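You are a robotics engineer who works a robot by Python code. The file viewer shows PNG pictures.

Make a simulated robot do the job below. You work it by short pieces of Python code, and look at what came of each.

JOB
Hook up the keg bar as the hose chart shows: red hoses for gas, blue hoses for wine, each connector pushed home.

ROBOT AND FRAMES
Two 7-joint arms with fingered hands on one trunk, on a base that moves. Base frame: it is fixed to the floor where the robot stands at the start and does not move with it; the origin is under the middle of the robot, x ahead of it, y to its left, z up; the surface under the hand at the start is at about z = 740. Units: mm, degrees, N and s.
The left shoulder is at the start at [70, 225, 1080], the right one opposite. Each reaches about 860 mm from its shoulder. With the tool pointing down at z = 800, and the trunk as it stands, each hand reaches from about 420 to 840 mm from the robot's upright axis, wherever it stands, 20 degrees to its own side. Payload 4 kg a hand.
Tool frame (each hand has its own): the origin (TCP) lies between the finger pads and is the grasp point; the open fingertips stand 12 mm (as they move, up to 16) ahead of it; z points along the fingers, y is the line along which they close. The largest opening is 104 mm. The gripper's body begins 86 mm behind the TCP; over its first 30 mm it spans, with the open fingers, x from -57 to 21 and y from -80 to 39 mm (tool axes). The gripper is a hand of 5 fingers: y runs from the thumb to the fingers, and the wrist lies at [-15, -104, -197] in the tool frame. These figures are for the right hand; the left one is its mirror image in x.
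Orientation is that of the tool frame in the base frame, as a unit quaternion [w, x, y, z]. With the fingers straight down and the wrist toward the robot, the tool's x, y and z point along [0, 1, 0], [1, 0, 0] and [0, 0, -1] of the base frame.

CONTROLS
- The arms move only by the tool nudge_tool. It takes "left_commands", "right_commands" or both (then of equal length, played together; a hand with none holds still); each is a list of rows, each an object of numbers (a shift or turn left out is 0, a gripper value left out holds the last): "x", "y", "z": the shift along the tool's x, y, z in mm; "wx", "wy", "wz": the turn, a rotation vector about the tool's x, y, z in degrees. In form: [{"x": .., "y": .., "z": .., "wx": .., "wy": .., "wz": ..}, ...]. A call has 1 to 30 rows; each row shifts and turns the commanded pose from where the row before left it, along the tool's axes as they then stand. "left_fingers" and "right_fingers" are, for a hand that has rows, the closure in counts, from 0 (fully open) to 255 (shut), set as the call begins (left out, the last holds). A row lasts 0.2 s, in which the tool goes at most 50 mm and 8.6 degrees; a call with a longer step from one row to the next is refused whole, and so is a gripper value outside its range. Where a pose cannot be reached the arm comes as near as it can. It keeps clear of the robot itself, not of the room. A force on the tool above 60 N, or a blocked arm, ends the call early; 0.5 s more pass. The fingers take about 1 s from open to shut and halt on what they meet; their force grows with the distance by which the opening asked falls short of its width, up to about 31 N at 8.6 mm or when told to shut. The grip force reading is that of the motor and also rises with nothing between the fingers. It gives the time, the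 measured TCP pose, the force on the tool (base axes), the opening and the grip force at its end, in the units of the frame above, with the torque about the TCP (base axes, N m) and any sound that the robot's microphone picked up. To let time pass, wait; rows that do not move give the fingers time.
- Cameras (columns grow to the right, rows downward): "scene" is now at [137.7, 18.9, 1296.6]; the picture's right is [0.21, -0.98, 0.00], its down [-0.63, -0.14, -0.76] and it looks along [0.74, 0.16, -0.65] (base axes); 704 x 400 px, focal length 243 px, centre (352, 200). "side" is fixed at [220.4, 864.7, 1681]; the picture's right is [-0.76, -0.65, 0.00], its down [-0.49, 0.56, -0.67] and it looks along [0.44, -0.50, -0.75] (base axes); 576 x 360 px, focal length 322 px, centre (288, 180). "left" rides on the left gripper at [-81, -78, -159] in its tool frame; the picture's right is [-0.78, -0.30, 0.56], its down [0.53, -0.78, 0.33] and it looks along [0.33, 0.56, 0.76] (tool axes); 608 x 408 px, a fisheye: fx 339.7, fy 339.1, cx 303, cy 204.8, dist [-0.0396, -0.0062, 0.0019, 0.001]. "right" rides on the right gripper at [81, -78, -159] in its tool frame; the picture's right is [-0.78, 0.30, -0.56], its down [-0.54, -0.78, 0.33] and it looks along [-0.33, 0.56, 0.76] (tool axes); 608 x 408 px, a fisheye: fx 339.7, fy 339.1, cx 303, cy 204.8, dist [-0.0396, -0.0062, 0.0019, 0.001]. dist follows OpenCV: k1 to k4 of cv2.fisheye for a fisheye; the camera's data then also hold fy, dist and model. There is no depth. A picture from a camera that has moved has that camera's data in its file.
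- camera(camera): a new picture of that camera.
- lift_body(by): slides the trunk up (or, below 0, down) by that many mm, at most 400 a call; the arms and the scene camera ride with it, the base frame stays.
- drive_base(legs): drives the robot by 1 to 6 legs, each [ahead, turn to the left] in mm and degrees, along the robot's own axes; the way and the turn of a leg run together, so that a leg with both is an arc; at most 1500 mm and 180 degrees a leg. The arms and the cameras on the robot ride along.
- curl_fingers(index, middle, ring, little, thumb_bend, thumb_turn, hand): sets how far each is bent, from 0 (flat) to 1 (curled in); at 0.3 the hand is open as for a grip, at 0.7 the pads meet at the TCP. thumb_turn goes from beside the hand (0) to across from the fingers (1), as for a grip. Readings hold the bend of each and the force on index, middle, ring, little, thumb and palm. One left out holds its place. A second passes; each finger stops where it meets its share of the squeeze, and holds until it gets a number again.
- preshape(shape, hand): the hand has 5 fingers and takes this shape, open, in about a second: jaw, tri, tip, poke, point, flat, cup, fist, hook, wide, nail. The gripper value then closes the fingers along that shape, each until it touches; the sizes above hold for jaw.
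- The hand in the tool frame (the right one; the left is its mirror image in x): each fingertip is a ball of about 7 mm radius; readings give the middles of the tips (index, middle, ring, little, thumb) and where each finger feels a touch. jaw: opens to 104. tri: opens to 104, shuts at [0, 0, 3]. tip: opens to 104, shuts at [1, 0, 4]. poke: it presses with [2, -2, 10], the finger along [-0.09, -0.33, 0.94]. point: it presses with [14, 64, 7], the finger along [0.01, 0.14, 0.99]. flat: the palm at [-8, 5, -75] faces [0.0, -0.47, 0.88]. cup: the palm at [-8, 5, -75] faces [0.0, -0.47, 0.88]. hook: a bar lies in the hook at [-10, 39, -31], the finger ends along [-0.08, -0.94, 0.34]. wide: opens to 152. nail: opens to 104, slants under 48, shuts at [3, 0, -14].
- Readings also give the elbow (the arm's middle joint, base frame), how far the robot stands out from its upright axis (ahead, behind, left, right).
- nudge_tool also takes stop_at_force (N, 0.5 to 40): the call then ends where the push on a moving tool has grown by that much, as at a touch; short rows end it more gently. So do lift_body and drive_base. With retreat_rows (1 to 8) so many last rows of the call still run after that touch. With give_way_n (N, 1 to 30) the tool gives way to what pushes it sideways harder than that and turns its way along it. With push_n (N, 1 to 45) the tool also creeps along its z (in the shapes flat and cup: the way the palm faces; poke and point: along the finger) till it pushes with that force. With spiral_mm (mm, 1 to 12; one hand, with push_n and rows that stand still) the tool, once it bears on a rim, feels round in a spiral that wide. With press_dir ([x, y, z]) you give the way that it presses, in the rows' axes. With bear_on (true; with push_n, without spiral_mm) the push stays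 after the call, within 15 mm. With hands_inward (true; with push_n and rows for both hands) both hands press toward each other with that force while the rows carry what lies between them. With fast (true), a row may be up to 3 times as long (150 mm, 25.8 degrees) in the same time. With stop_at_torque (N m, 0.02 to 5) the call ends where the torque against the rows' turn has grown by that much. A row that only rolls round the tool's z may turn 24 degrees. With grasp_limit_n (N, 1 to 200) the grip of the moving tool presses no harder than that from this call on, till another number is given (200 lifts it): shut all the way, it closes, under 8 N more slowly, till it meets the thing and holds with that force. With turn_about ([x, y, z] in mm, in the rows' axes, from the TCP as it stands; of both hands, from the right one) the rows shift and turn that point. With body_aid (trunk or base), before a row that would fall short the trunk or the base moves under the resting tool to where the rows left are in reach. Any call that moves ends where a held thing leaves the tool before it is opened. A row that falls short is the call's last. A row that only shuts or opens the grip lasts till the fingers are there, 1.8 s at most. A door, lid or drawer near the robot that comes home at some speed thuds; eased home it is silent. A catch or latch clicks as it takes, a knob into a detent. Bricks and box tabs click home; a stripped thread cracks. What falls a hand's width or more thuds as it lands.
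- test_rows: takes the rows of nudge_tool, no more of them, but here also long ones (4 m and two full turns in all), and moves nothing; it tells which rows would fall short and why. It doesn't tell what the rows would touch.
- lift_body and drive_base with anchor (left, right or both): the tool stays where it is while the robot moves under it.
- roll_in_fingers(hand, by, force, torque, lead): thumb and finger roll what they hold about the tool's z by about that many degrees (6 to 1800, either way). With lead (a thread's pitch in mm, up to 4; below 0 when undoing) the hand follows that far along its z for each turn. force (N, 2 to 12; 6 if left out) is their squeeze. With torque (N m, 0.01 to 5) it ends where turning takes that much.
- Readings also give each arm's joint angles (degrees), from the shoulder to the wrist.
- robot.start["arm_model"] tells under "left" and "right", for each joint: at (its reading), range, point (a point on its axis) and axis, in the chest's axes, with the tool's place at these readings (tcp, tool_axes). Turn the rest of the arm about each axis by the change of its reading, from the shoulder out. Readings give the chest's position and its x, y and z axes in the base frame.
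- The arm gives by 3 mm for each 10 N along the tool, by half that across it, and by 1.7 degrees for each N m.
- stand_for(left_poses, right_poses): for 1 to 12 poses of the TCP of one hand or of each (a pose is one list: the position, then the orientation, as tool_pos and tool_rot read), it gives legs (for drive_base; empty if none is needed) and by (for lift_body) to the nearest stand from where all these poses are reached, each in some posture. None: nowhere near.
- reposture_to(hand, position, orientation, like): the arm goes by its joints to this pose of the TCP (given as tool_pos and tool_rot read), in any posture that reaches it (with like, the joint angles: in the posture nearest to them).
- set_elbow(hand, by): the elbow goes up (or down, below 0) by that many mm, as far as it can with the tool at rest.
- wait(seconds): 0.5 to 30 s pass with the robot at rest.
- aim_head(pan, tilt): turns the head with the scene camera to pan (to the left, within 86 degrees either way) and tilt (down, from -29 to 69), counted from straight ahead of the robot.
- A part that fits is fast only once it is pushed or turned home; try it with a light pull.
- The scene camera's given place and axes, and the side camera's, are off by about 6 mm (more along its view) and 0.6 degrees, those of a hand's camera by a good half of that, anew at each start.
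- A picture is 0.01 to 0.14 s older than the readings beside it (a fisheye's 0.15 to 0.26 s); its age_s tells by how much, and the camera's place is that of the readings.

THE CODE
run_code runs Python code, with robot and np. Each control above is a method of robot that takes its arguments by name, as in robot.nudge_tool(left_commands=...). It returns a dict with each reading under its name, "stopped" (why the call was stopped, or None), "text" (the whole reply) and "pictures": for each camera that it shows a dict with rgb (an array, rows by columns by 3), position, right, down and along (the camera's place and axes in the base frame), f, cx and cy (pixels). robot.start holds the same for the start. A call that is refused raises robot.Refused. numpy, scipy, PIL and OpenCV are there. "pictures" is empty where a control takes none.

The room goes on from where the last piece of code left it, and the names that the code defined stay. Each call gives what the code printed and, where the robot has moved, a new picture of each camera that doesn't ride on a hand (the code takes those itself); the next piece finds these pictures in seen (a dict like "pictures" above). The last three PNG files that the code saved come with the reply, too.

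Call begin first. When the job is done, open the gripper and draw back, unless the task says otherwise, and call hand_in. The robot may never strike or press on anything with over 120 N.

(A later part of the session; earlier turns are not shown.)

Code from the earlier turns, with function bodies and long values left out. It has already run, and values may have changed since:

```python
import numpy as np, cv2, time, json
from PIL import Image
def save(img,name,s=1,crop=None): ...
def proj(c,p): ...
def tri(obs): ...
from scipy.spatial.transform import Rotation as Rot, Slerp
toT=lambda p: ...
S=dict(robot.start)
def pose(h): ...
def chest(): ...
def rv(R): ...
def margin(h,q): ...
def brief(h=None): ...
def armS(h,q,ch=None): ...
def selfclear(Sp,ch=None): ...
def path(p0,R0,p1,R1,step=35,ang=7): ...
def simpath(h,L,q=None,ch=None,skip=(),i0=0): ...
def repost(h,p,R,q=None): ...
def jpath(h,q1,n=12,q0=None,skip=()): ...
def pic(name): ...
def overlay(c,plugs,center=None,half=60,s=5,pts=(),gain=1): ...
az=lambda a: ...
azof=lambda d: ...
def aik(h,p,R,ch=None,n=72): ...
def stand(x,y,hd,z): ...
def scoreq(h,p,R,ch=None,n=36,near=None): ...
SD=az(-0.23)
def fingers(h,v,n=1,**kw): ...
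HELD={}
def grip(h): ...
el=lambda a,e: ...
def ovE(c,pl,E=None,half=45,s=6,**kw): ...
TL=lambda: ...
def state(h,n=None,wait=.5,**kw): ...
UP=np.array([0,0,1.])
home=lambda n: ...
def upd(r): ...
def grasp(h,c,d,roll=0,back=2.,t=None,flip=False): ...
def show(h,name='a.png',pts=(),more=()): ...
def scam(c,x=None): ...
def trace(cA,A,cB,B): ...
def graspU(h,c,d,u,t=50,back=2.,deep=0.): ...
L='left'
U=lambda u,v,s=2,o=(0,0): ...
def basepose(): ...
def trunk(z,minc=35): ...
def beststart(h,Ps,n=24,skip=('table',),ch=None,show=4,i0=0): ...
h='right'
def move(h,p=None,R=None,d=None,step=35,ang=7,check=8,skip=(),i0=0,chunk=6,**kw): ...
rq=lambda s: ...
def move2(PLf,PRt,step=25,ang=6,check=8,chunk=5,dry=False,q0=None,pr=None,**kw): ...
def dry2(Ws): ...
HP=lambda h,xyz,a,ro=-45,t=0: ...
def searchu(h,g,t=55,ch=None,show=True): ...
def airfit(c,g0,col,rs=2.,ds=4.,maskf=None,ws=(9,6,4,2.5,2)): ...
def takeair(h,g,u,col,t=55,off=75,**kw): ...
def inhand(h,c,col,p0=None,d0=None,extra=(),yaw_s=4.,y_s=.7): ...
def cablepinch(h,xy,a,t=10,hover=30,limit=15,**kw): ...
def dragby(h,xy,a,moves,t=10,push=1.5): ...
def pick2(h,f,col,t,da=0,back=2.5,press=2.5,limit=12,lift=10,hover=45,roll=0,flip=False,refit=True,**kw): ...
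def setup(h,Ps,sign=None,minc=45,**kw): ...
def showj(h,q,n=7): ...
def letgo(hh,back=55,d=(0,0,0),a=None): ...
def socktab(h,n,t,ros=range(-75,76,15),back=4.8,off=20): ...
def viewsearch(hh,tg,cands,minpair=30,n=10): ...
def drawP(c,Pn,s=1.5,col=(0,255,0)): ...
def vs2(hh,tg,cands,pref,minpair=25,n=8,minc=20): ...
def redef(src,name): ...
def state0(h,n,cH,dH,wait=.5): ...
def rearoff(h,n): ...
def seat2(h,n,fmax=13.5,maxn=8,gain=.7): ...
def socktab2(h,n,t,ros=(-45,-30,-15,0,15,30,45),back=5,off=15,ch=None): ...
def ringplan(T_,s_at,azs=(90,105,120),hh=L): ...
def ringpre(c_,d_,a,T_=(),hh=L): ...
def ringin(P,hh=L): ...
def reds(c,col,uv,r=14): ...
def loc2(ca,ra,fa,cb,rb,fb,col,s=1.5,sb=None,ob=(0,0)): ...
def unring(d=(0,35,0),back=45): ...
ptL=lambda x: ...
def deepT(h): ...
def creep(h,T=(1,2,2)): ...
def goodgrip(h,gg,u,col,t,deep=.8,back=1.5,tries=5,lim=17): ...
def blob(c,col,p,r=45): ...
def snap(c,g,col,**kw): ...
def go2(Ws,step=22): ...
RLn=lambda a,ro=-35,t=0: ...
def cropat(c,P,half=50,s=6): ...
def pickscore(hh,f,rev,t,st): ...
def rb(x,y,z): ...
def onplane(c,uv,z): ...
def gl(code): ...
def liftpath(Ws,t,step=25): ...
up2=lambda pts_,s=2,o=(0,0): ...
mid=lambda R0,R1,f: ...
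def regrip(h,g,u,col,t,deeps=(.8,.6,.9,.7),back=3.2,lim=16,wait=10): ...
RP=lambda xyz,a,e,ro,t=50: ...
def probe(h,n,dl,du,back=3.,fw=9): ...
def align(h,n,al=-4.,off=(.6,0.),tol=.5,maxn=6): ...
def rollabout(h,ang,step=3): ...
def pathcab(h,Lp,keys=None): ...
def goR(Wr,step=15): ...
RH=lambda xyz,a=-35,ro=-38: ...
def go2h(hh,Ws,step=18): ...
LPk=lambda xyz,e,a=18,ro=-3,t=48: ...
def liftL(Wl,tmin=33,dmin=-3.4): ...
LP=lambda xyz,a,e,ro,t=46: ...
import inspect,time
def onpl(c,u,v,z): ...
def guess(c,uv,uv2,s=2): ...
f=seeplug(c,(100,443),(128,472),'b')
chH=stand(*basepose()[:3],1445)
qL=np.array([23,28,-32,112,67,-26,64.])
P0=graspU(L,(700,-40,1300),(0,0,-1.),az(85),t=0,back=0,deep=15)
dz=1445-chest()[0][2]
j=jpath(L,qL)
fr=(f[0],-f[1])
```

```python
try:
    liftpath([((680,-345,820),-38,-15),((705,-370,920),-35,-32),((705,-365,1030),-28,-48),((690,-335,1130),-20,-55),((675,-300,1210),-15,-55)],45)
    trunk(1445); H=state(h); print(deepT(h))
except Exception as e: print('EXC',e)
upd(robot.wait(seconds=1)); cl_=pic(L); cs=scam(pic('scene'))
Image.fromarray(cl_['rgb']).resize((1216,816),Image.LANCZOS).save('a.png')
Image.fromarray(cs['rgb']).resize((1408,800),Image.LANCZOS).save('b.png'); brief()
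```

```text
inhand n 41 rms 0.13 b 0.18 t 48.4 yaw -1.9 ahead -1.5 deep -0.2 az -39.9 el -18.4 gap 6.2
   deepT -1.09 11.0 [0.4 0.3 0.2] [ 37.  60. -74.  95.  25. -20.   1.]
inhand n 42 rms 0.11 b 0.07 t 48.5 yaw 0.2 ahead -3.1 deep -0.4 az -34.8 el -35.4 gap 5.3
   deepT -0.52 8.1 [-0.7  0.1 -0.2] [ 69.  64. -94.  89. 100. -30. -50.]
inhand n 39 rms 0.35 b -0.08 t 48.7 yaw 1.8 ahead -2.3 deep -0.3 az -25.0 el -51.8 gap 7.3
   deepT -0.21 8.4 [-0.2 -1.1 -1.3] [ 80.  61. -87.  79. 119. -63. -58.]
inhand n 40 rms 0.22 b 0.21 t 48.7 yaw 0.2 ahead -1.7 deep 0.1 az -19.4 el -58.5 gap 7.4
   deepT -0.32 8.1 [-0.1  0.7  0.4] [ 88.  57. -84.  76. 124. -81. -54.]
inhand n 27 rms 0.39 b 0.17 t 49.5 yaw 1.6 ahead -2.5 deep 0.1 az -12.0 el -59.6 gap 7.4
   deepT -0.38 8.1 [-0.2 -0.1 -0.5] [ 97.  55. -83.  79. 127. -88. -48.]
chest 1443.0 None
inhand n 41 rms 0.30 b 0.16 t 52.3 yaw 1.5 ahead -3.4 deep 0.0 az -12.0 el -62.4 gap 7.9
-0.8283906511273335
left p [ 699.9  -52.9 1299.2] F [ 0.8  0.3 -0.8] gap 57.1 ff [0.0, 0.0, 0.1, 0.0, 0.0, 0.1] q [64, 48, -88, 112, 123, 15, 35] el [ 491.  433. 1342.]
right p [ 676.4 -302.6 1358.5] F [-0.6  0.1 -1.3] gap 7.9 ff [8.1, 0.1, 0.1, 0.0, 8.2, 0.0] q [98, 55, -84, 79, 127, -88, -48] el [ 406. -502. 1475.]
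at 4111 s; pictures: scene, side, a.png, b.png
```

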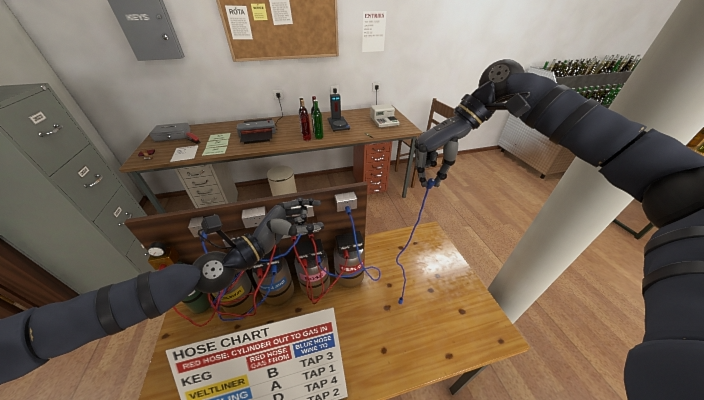

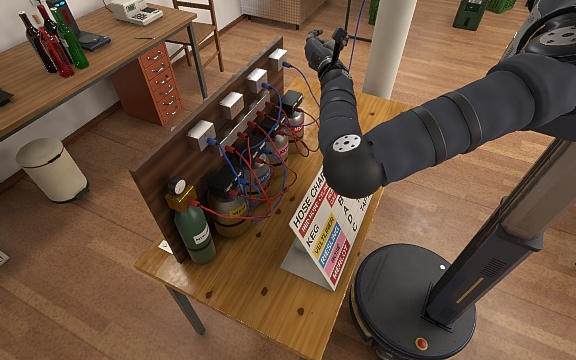

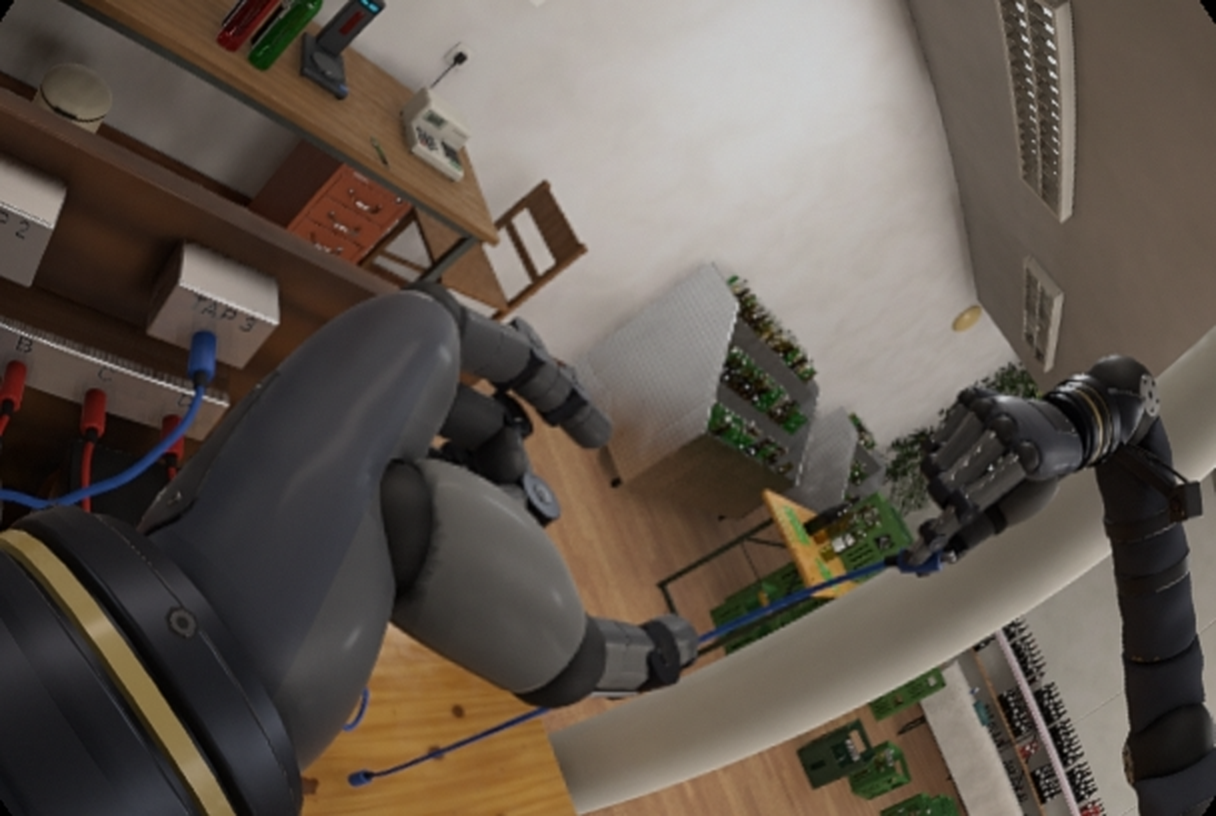

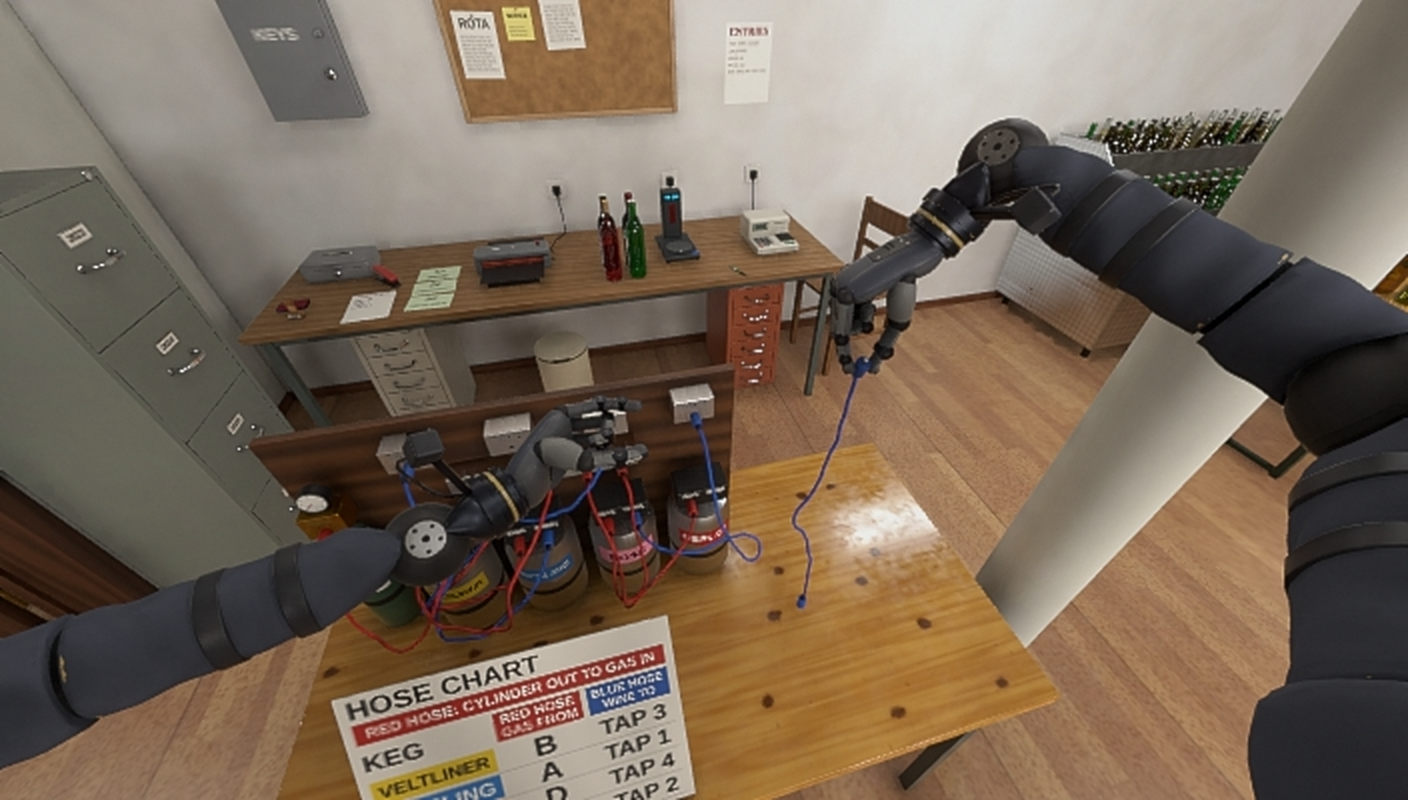

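```python
T=trace(cs,up2([(857,377),(845,415),(825,467),(808,497),(794,520),(805,540),(807,575),(802,597)],2),cl_,up2([(890,563),(800,595),(700,640),(620,678),(545,712),(450,748),(370,776)],2))
print(T[::3].round().astype(int).tolist())
c_,d_=ringplan(T,190,azs=(70,85,100))
save(drawP(cl_,list(T)+[c_]),'a.png')
```

```text
[[683, -310, 1333], [692, -315, 1290], [697, -315, 1249], [698, -312, 1207], [699, -307, 1163], [696, -294, 1126], [694, -279, 1086], [695, -285, 1030], [699, -308, 953], [702, -324, 865]]
[ 697.5 -300.6 1146.4] [-0.1  0.3 -0.9]
70 True True (98.7, 'plugs', 9) pair 107 mg 32 22 [ 65.  -1. -97.  60. 126.  -5.  32.]
85 True True (125.9, 'plugs', 6) pair 103 mg 6 5 [  75.   -4. -115.   71.  159.   26.   17.]
100 True True (150.5, 'plugs', 6) pair 107 mg 1 2 [ 53.  -4. -89.  74. 160.  42. -20.]
at 4111 s; pictures: a.png
```

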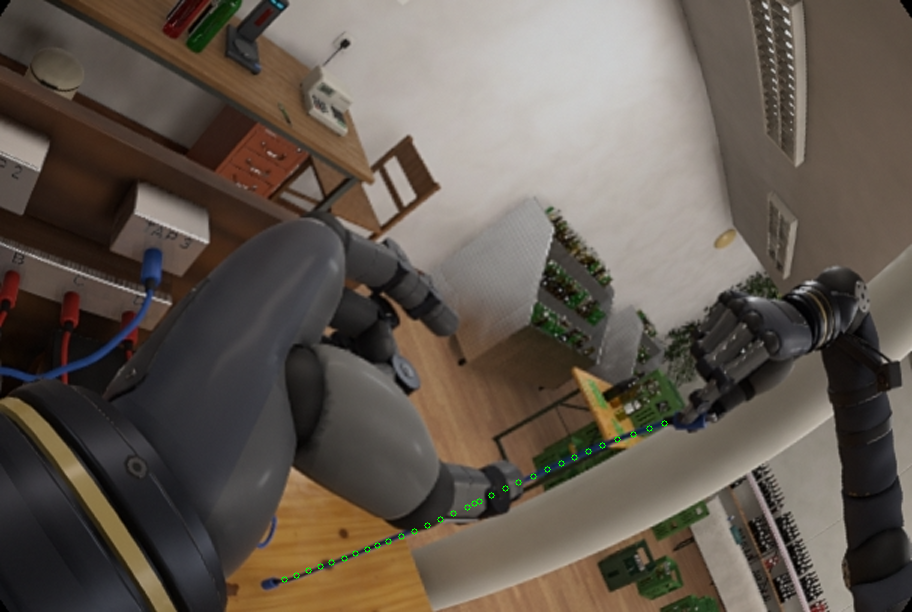

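```python
P=graspU(L,c_,d_,az(70),t=0,back=0,deep=15.3); P0=(P[0]-P[1][:,2]*60,P[1])
for seq in ([HP(L,(690,-270,1230),0,-45,-8),HP(L,(690,-220,1330),30,-30,-8),HP(L,(690,-200,1410),30,-30,-8)],
            [HP(L,(690,-270,1230),20,-30,-8),HP(L,(690,-220,1330),30,-30,-8),HP(L,(690,-200,1410),30,-30,-8)]):
    Pq=[pose(L),P0,P]+seq; q=None; o=[]
    for a,b in zip(Pq,Pq[1:]):
        s=simpath(L,path(*a,*b,45,10),q=q); q=s['q']; o.append((s['margin'] if s['ok'] else 'X',round(s['clear'][0]),s['pair'],q.round().astype(int).tolist()))
    print(*o,sep='\n'); print()
print(np.round(P[1],2)); print(np.round(HP(L,(690,-220,1330),30,-30,-8)[1],2))
```

```text
(31, 102, 144, [67, 8, -95, 67, 128, -8, 30])
(22, 116, 107, [65, -1, -97, 60, 127, -5, 31])
(22, 126, 53, [56, -1, -56, 61, 115, -47, -66])
(29, 210, 19, [80, 15, -78, 97, 55, -37, 36])
(40, 292, 26, [89, 18, -75, 97, 67, -41, 33])

(31, 102, 144, [67, 8, -95, 67, 128, -8, 30])
(22, 116, 107, [65, -1, -97, 60, 127, -5, 31])
(23, 129, 38, [98, 2, -120, 80, 104, 4, 8])
(10, 221, 20, [128, -1, -137, 97, 135, 18, 9])
(13, 292, 26, [133, 8, -129, 97, 130, 5, 12])

[[-0.1  0.9 -0.4]
 [ 0.3 -0.3 -0.9]
 [-0.9 -0.2 -0.3]]
[[ 0.9  0.4  0.1]
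 [ 0.4 -0.8 -0.5]
 [-0.1  0.5 -0.9]]
at 4111 s; pictures: none, as the robot has not moved
```

```python
P=ringpre(c_,d_,70,T); H=state(h,wait=0); print(deepT(h)); brief()
```

```text
off [-0.1  1.2  4.2] 0.3
inhand n 41 rms 0.43 b 0.11 t 50.8 yaw -0.9 ahead -1.7 deep -0.3 az -17.0 el -61.0 gap 7.9
-0.8189390352876021
left p [ 715.6 -257.2 1164.4] F [0.1 0.1 0.2] gap 57.1 ff [0.1, 0.0, 0.0, 0.1, 0.1, 0.0] q [68, 8, -96, 68, 128, -7, 31] el [ 565.  225. 1319.]
right p [ 676.2 -302.  1359. ] F [ 0.   0.1 -0.2] gap 7.9 ff [8.1, 0.0, 0.0, 0.1, 8.2, 0.1] q [98, 55, -84, 79, 127, -88, -48] el [ 406. -502. 1475.]
at 4115 s; pictures: scene, side, a.png
```

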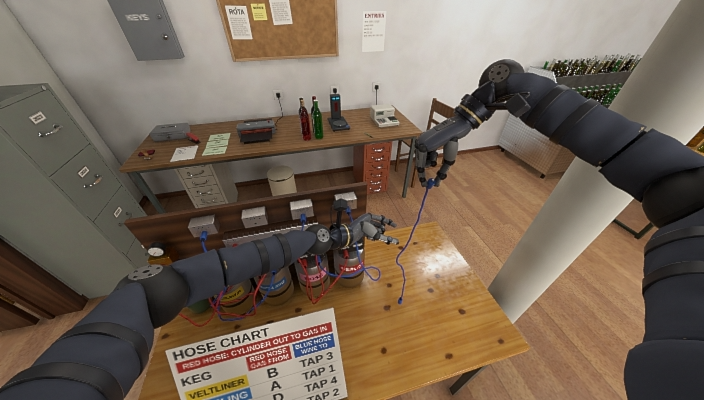

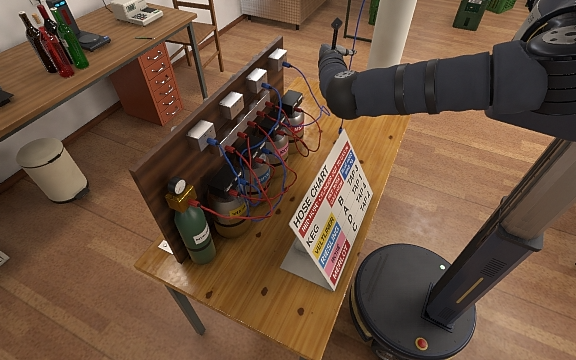

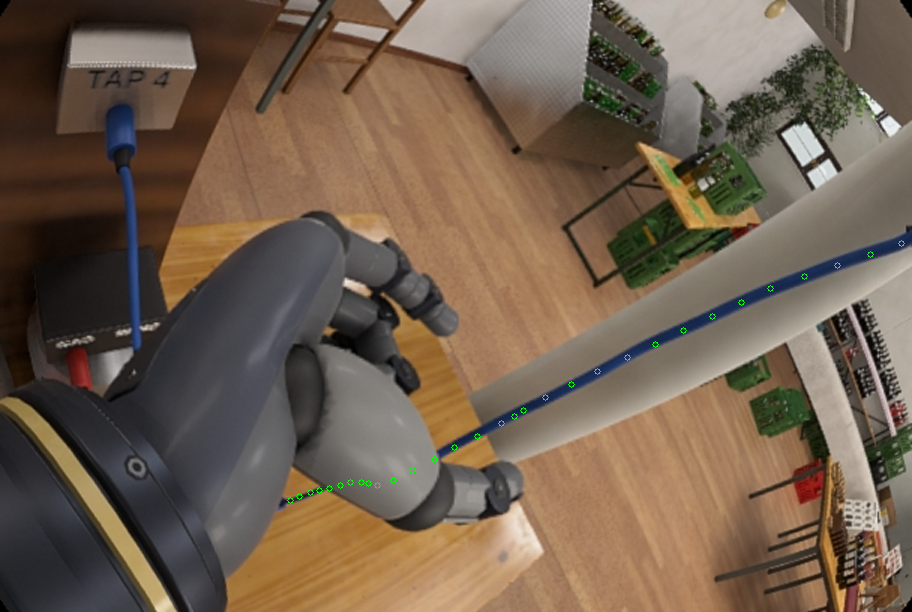

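```python
ringin(P)
RPp=lambda xyz,a,e:grasp(h,xyz,el(a,e),0,t=45,back=0)
Ws=[(HP(L,(695,-280,1195),-10,-55,-8),RPp((640,-335,1335),5,-50)),
    (HP(L,(700,-250,1260),12,-40,-8),RPp((610,-350,1345),25,-35)),
    (HP(L,(700,-225,1310),30,-30,-8),RPp((595,-345,1350),35,-22))]
print(np.round(pose(L)[1],2)); print(np.round(Ws[0][0][1],2))
dry2(Ws)
```

```text
ring gap 0.1
[[-0.1  0.9 -0.4]
 [ 0.3 -0.3 -0.9]
 [-0.9 -0.2 -0.3]]
[[ 1.  -0.1 -0.3]
 [-0.3 -0.6 -0.8]
 [-0.1  0.8 -0.6]]
True (96.0, 'plugs', 17, 'left') pair 99 {'left': 8, 'right': 19} {'left': [58, -15, -43, 25, 124, -71, -96], 'right': [96, 59, -82, 82, 128, -96, -68]} dist 163
True (119.5, 'plugs', 17, 'left') pair 97 {'left': 14, 'right': 17} {'left': [60, 8, -64, 78, 96, -32, -34], 'right': [94, 67, -78, 90, 130, -98, -90]} dist 161
True (218.2, 'taps', 7, 'left') pair 106 {'left': 34, 'right': 18} {'left': [72, 13, -72, 94, 53, -40, 28], 'right': [92, 73, -75, 96, 134, -94, -106]} dist 166
at 4121 s; pictures: scene, side, b.png
```

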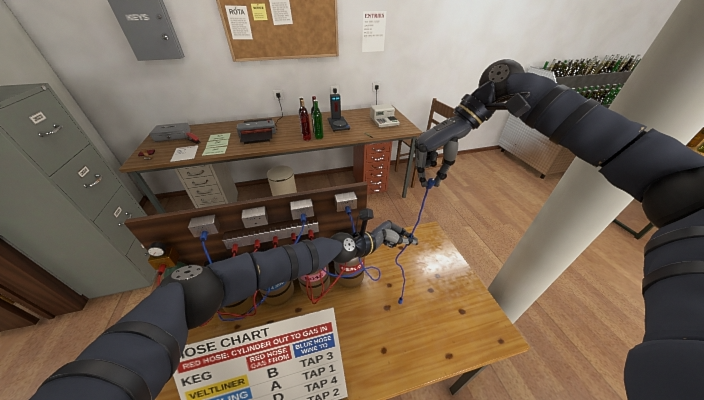

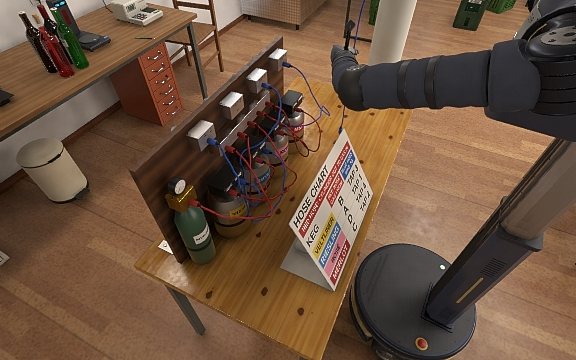

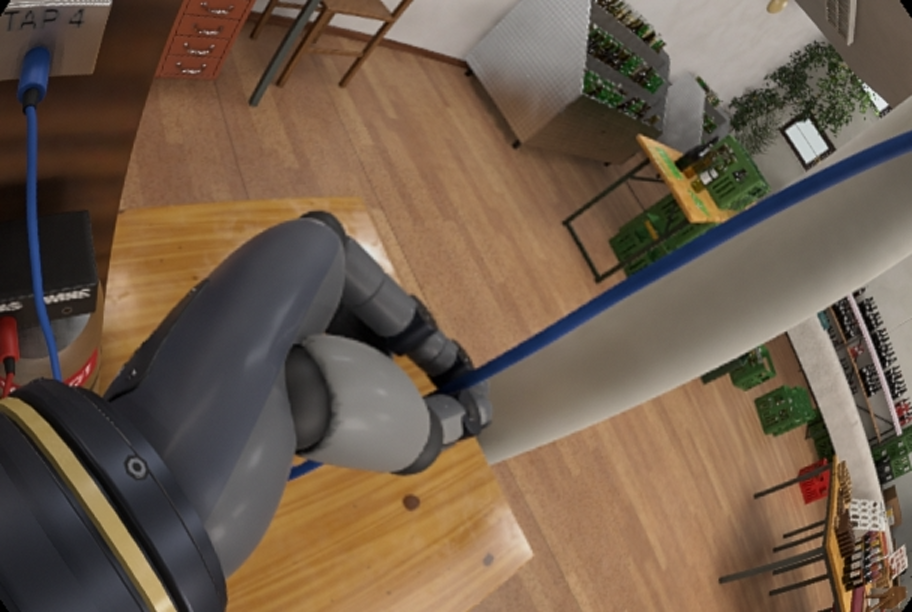

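```python
R0=pose(L)[1]; R1=HP(L,(0,0,0),25,-32,-8)[1]; sl=lambda a:R0@Rot.from_rotvec(rv(R0.T@R1)*a).as_matrix()
Ws=[((np.array([690,-275,1185.]),sl(.3)),RPp((655,-305,1350),-5,-54)),
    ((np.array([690,-245,1245.]),sl(.65)),RPp((620,-325,1365),15,-42)),
    ((np.array([695,-215,1310.]),sl(1)),RPp((600,-330,1365),30,-25))]
dry2(Ws)
```

```text
True (129.6, 'plugs', 8, 'left') pair 100 {'left': 24, 'right': 23} {'left': [83, 4, -114, 75, 124, 6, 30], 'right': [97, 56, -83, 81, 129, -92, -55]} dist 175
True (139.5, 'plugs', 7, 'left') pair 105 {'left': 20, 'right': 18} {'left': [103, 5, -127, 87, 125, 13, 21], 'right': [98, 62, -79, 89, 130, -97, -75]} dist 163
True (191.8, 'plugs', 7, 'left') pair 106 {'left': 14, 'right': 19} {'left': [119, 5, -133, 95, 121, 16, 9], 'right': [94, 71, -75, 97, 133, -93, -96]} dist 161
at 4121 s; pictures: none, as the robot has not moved
```

```python
try:
    for a_,b_ in Ws:
        move2(a_,b_,step=18,ang=6); print(S['right_finger_gap'],S['right_finger forces'][0],toT(S['right_force']),toT(S['left_force']))
except Exception as e: print('EXC',e)
cl_=pic(L); c3=pic(h)
Image.fromarray(cl_['rgb']).resize((1216,816),Image.LANCZOS).save('a.png')
Image.fromarray(c3['rgb']).resize((1216,816),Image.LANCZOS).save('b.png')
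```

```text
L [ 689. -276. 1185.] [83, 4, -114, 76, 124, 6, 31] 0.1 R [ 655. -305. 1352.] [97, 56, -82, 81, 128, -92, -55] 7.9
7.9 8.2 [-0.4 -0.2  0.5] [ 0.6  0.6 -1.4]
L [ 691. -246. 1243.] [103, 4, -126, 86, 126, 12, 20] 0.1 R [ 619. -325. 1370.] [98, 62, -80, 88, 130, -97, -75] 8.0
8.0 8.3 [ 0.6 -0.1 -0.4] [ 0.6 -0.4 -0.5]
L [ 695. -213. 1313.] [116, 8, -128, 94, 124, 12, 2] 0.1 R [ 601. -330. 1367.] [94, 70, -75, 97, 133, -93, -96] 8.0
8.0 8.5 [0.3 0.  0.8] [-0.8 -0.2 -0.1]
at 4130 s; pictures: scene, side, a.png, b.png
```

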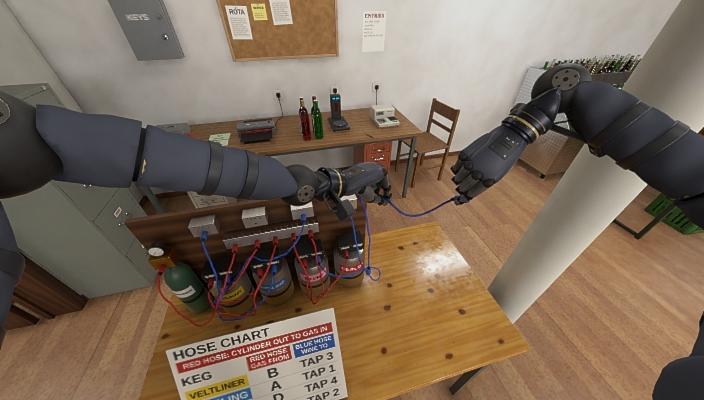

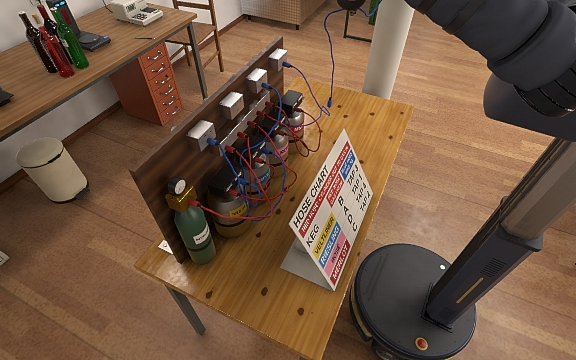

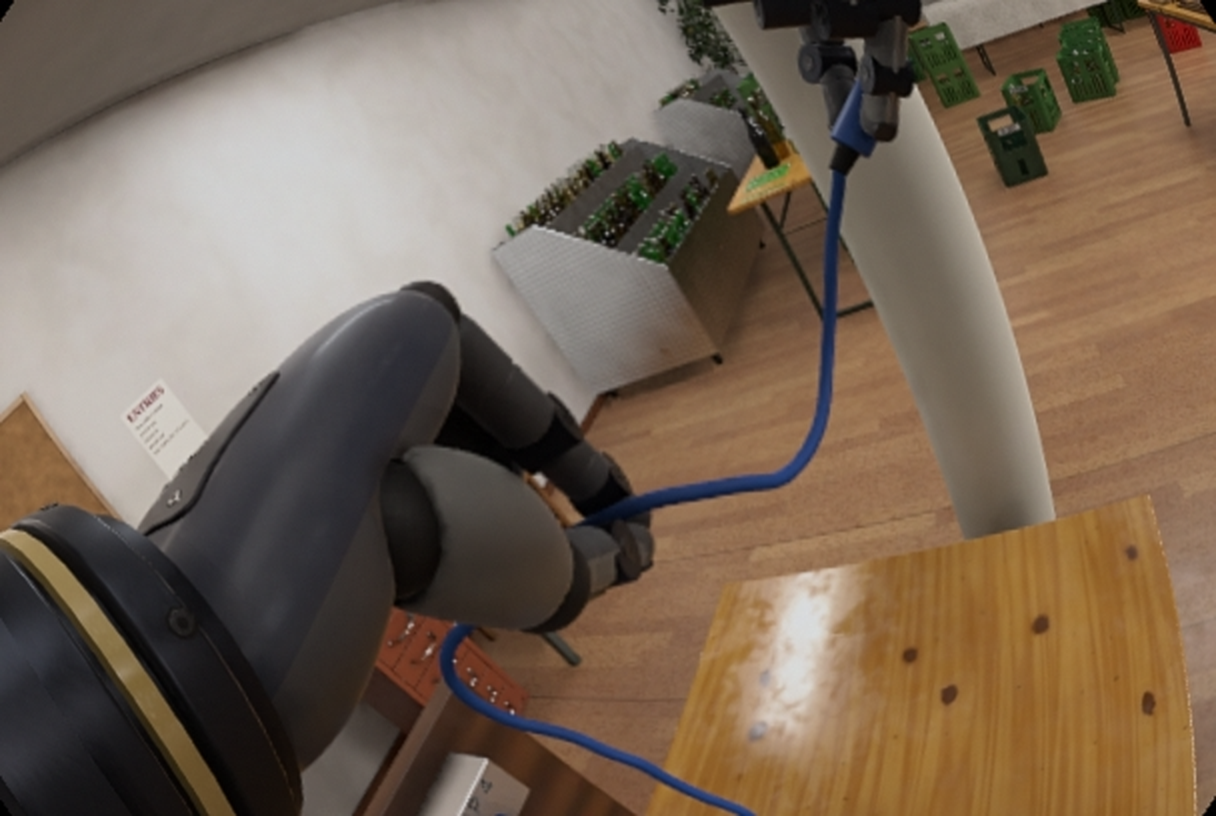

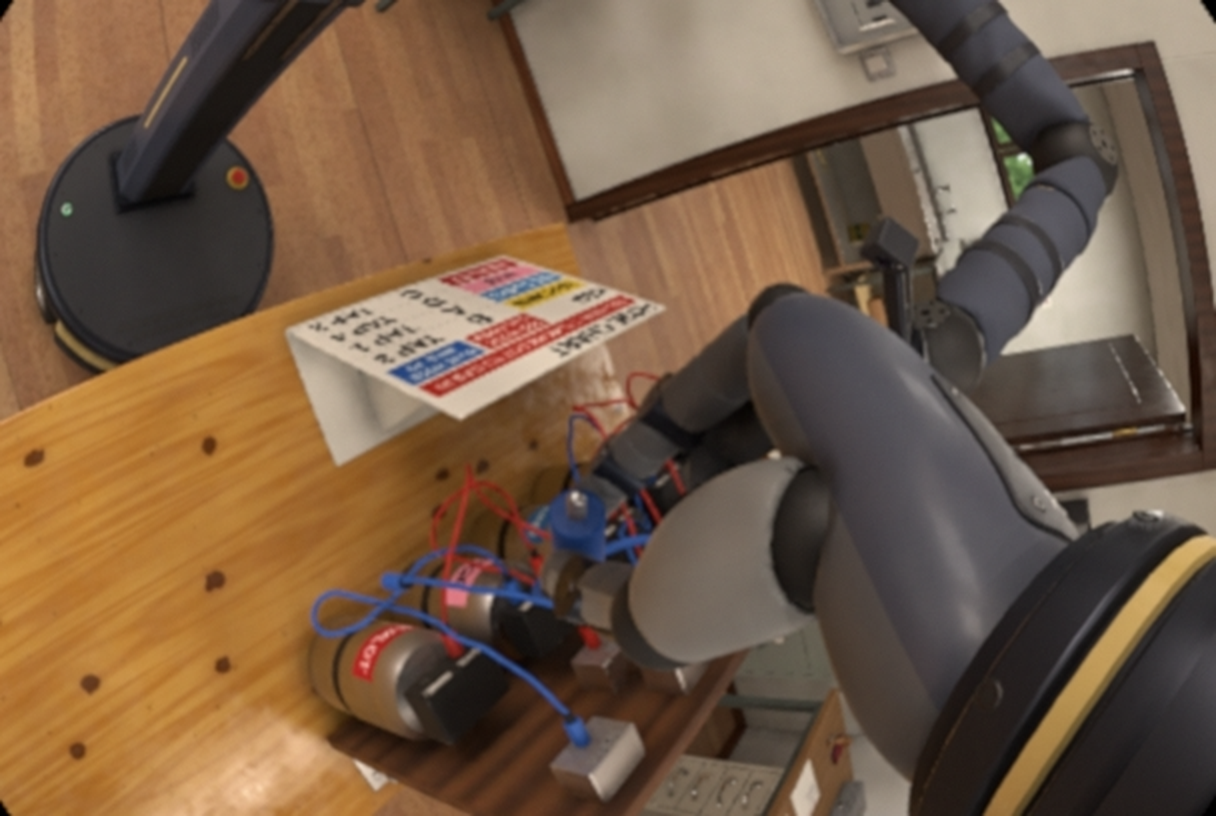

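```python
W=[(HP(L,(675,-205,1410),25,-32,-8),RPp((590,-315,1345),35,-5))]
dry2(W)
move2(*W[0],step=15); fingers(h,150,4); HELD.pop(h,None); upd(robot.wait(seconds=1))
p_,R_=pose(h); move(h,p_+[-10,-60,30],R_)
upd(robot.wait(seconds=4)); cl_=pic(L); cs=scam(pic('scene'))
Image.fromarray(cl_['rgb']).resize((1216,816),Image.LANCZOS).save('a.png')
Image.fromarray(cs['rgb']).resize((1408,800),Image.LANCZOS).save('b.png'); brief()
```

```text
True (271.0, 'pillar', 17, 'right') pair 99 {'left': 20, 'right': 24} {'left': [127, 13, -123, 99, 127, 3, 6], 'right': [85, 82, -73, 107, 140, -77, -119]} dist 154
L [ 675. -204. 1409.] [128, 12, -124, 99, 127, 4, 7] 0.1 R [ 588. -316. 1347.] [85, 83, -73, 107, 140, -77, -119] 8.0
left p [ 674.5 -204.1 1408.8] F [-0.1  0.4 -0.9] gap 0.1 ff [0.1, 0.0, 0.1, 0.1, 0.0, 0.0] q [128, 12, -124, 99, 127, 4, 7] el [ 525.  256. 1635.]
right p [ 577.6 -379.1 1377.8] F [0.2 0.  0.9] gap 43.1 ff [0.1, 0.0, 0.1, 0.0, 0.0, 0.0] q [86, 85, -69, 98, 142, -89, -122] el [ 243. -556. 1447.]
at 4144 s; pictures: scene, side, a.png, b.png
```

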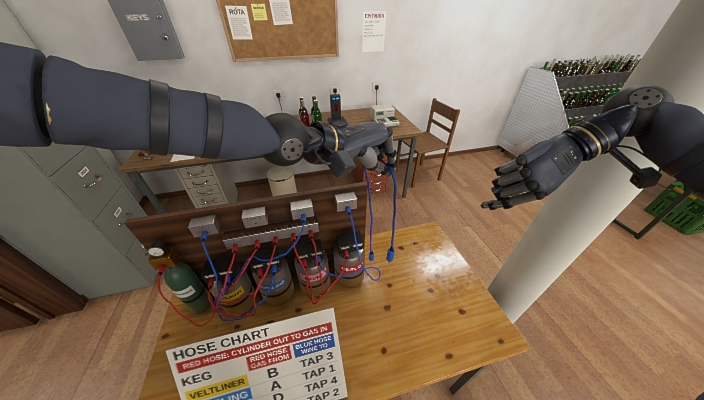

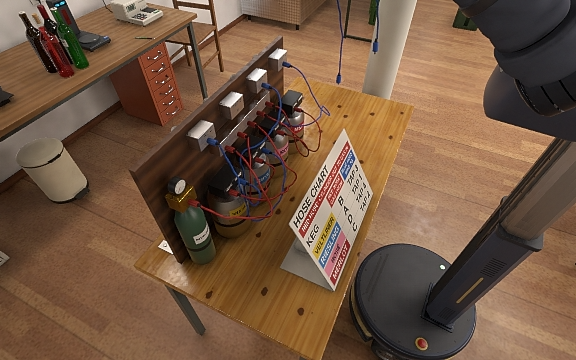

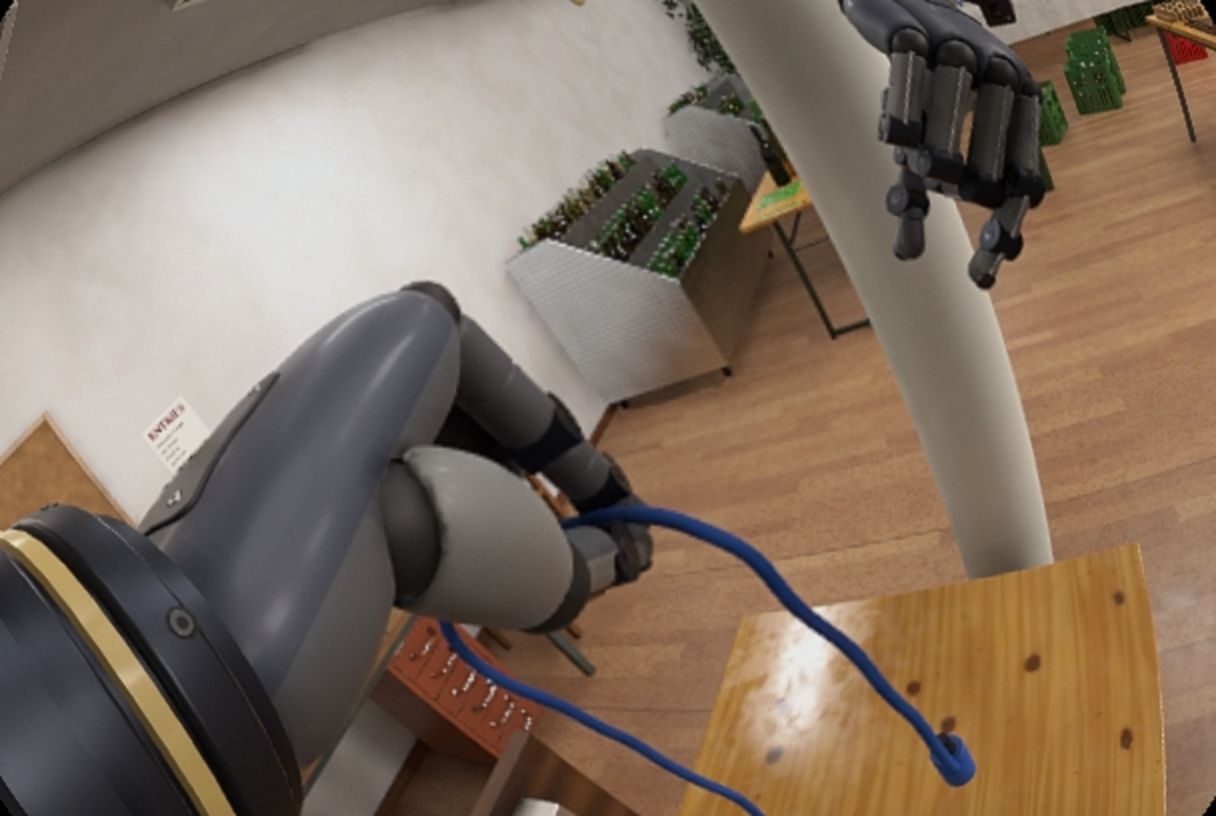

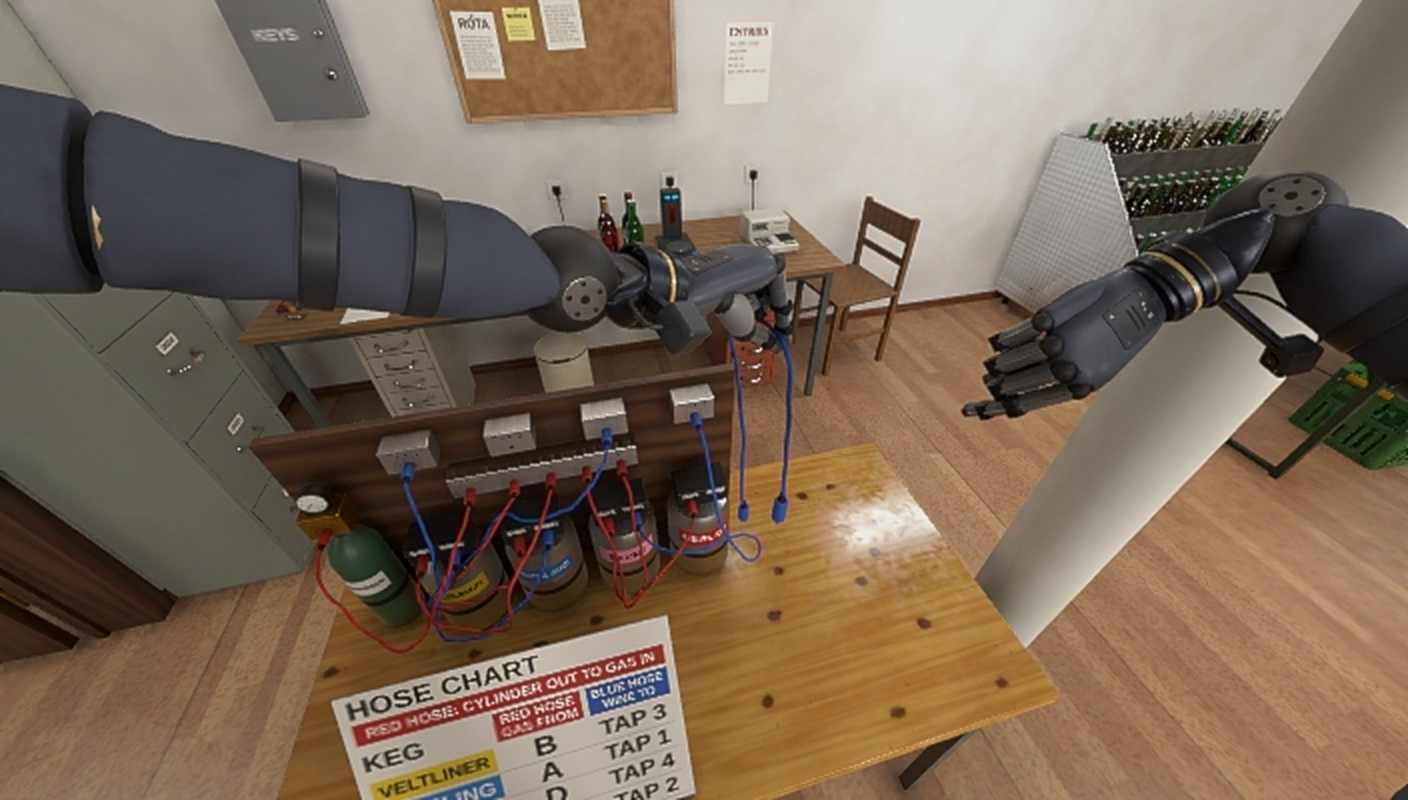

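```python
csd=pic('side')
try: csd=scam(csd)
except Exception as e: print(e)
pl_,e=tri([(cs,*U(743,512)),(pic('side'),338,78)]); print(pl_,e)
ps_,e=tri([(cs,*U(780,509)),(cl_,*U(953,760))]); print(ps_,e)
x,y,hd,z=basepose()
for hd_ in (-4.4,2,8):
    chz=stand(x,y,hd_,z)
    print(hd_,[(ro,round(scoreq(h,*grasp(h,home('T2')[0],SD,ro,t=46,back=3),ch=chz,n=14)[0])) for ro in (-45,-30,-15,0)],
      [round(scoreq(L,*HP(L,xyz,25,-32,-8),ch=chz,n=14)[0]) for xyz in [(675,-205,1410),(750,270,1330),(720,-120,1330),(730,-130,1090)]])
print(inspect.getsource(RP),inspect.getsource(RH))
```

```text
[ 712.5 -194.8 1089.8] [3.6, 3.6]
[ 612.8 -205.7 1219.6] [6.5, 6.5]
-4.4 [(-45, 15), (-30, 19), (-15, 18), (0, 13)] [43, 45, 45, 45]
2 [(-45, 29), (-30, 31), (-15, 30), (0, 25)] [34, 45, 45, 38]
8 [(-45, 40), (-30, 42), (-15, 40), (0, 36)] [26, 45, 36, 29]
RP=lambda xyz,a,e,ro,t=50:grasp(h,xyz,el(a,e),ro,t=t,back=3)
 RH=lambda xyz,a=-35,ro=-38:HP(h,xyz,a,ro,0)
at 4147 s; pictures: none, as the robot has not moved
```

```python
move(L,*HP(L,(650,-235,1410),25,-32,-8),step=10); brief()
gp=np.array([687,-225,1085.]); u=az(-70); G=graspU(h,gp,(0,0,-1.),u,t=46)
Ps=[(G[0]+u*170+UP*60,G[1]),(G[0]+u*70,G[1]),G,graspU(h,(710,-170,1190),(0,0,-1.),az(-45),t=46),RP((750,-60,1220),0,-60,-25,46),RP((790,30,1190),0,-30,-25,46),RP((840,70,1150),0,0,-25,46)]
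out=beststart(h,Ps,show=6)
```

```text
left p [ 650.  -234.2 1409.8] F [-0.8 -0.4 -0.1] gap 0.1 ff [0.0, 0.0, 0.0, 0.1, 0.0, 0.1] q [134, 4, -128, 100, 133, 10, 9] el [ 503.  212. 1665.]
right p [ 577.6 -378.9 1377.8] F [ 0.2 -0.7  0.1] gap 43.1 ff [0.0, 0.0, 0.0, 0.1, 0.1, 0.1] q [86, 85, -69, 98, 142, -89, -122] el [ 248. -557. 1448.]
53.4 [ 54.  48. -47.  47. 118. -75. -28.] (59.8, 'taps', 0) mg 36 self 124 [ 53.  13. -66.  73.  74. -16. -65.] ((144.5, 'pillar', 17), 208, 109)
47.4 [ 49.  43. -29.  47. 104. -81. -25.] (59.8, 'taps', 0) mg 32 self 100 [ 45.   9. -53.  73.  70. -25. -73.] ((145.0, 'pillar', 17), 196, 109)
46.0 [ 61.  51. -66.  47. 133. -70. -31.] (59.7, 'taps', 0) mg 31 self 146 [ 62.  16. -83.  73.  70.  -6. -48.] ((144.5, 'pillar', 17), 216, 109)
39.1 [  80.   52. -108.   47.  -15.   63.  137.] (59.8, 'taps', 0) mg 27 self 159 [  73.   15. -101.   73.  -69.   -5.  105.] ((148.1, 'pillar', 17), 223, 118)
33.8 [ 46.  38. -13.  47.  90. -87. -25.] (59.7, 'taps', 0) mg 23 self 76 [ 40.   4. -42.  73.  65. -32. -80.] ((144.5, 'pillar', 17), 183, 107)
24.1 [ 71.  52. -87.  47. -32.  66. 143.] (59.8, 'taps', 0) mg 17 self 161 [  87.   10. -124.   73.  -72.  -20.  129.] ((145.9, 'pillar', 17), 221, 118)
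at 4151 s; pictures: scene, side
```

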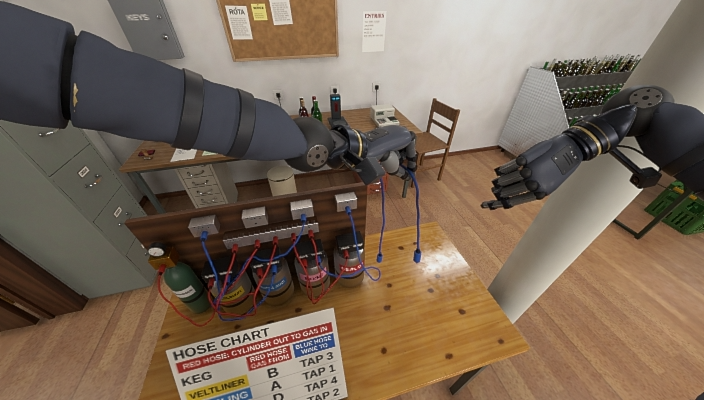

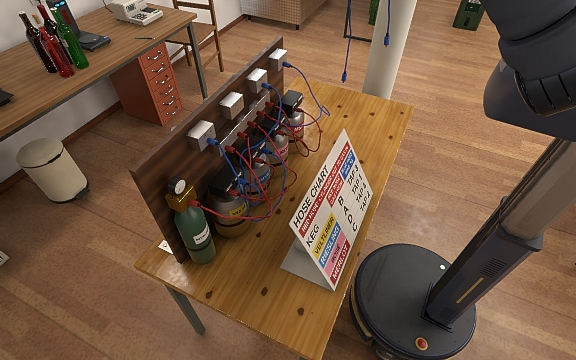

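```python
s=simpath(h,path(*pose(h),*Ps[0])); print(s)
if s['ok'] and s['margin']>12 and s['pair']>60 and np.abs(s['q']-out[0][1]).max()<45: move(h,*Ps[0])
else: repost(h,*Ps[0],out[0][1])
fingers(h,170,1); brief()
upd(robot.wait(seconds=10)); c=pic(h); cs=scam(pic('scene'))
g0=(gp,np.array([0,0,-1.])); print(proj(c,gp))
g=airfit(c,snap(c,g0,'b'),'b',rs=3,ds=15,ws=(8,6,4,3,2.5,2)); print(g[:3],len(g[3]))
ub=blob(cs,'b',g[0]); print(ub,proj(cs,g[0]))
save(np.hstack([ovE(c,g[:2],g[3],half=70,s=4),overlay(cs,[g[:2]],half=28,s=10)]),'a.png')
Image.fromarray(c['rgb']).resize((1216,816),Image.LANCZOS).save('b.png')
```

```text
{'ok': True, 'clear': (148.1, 'pillar', 17), 'self': 222, 'pair': 104, 'margin': 13, 'q': array([ 72.1,  52.3, -90.4,  47.4, 150.8, -65.5, -37.5])}
left p [ 650.3 -234.9 1409.4] F [-1.1 -0.4 -0.6] gap 0.1 ff [0.1, 0.0, 0.1, 0.1, 0.0, 0.1] q [133, 5, -127, 100, 136, 10, 5] el [ 508.  214. 1661.]
right p [ 745.5 -383.2 1148.3] F [-0.  -0.1 -0.4] gap 34.7 ff [0.1, 0.0, 0.0, 0.0, 0.1, 0.0] q [68, 52, -82, 48, 144, -66, -35] el [ 408. -493. 1367.]
[141.1 258.1]
(array([ 684.1, -215.9, 1094.9]), array([ 0.,  0., -1.]), 0.12005805157306651) 43
[415.1 257.6] [381.3 259.9]
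at 4172 s; pictures: scene, side, a.png, b.png
```

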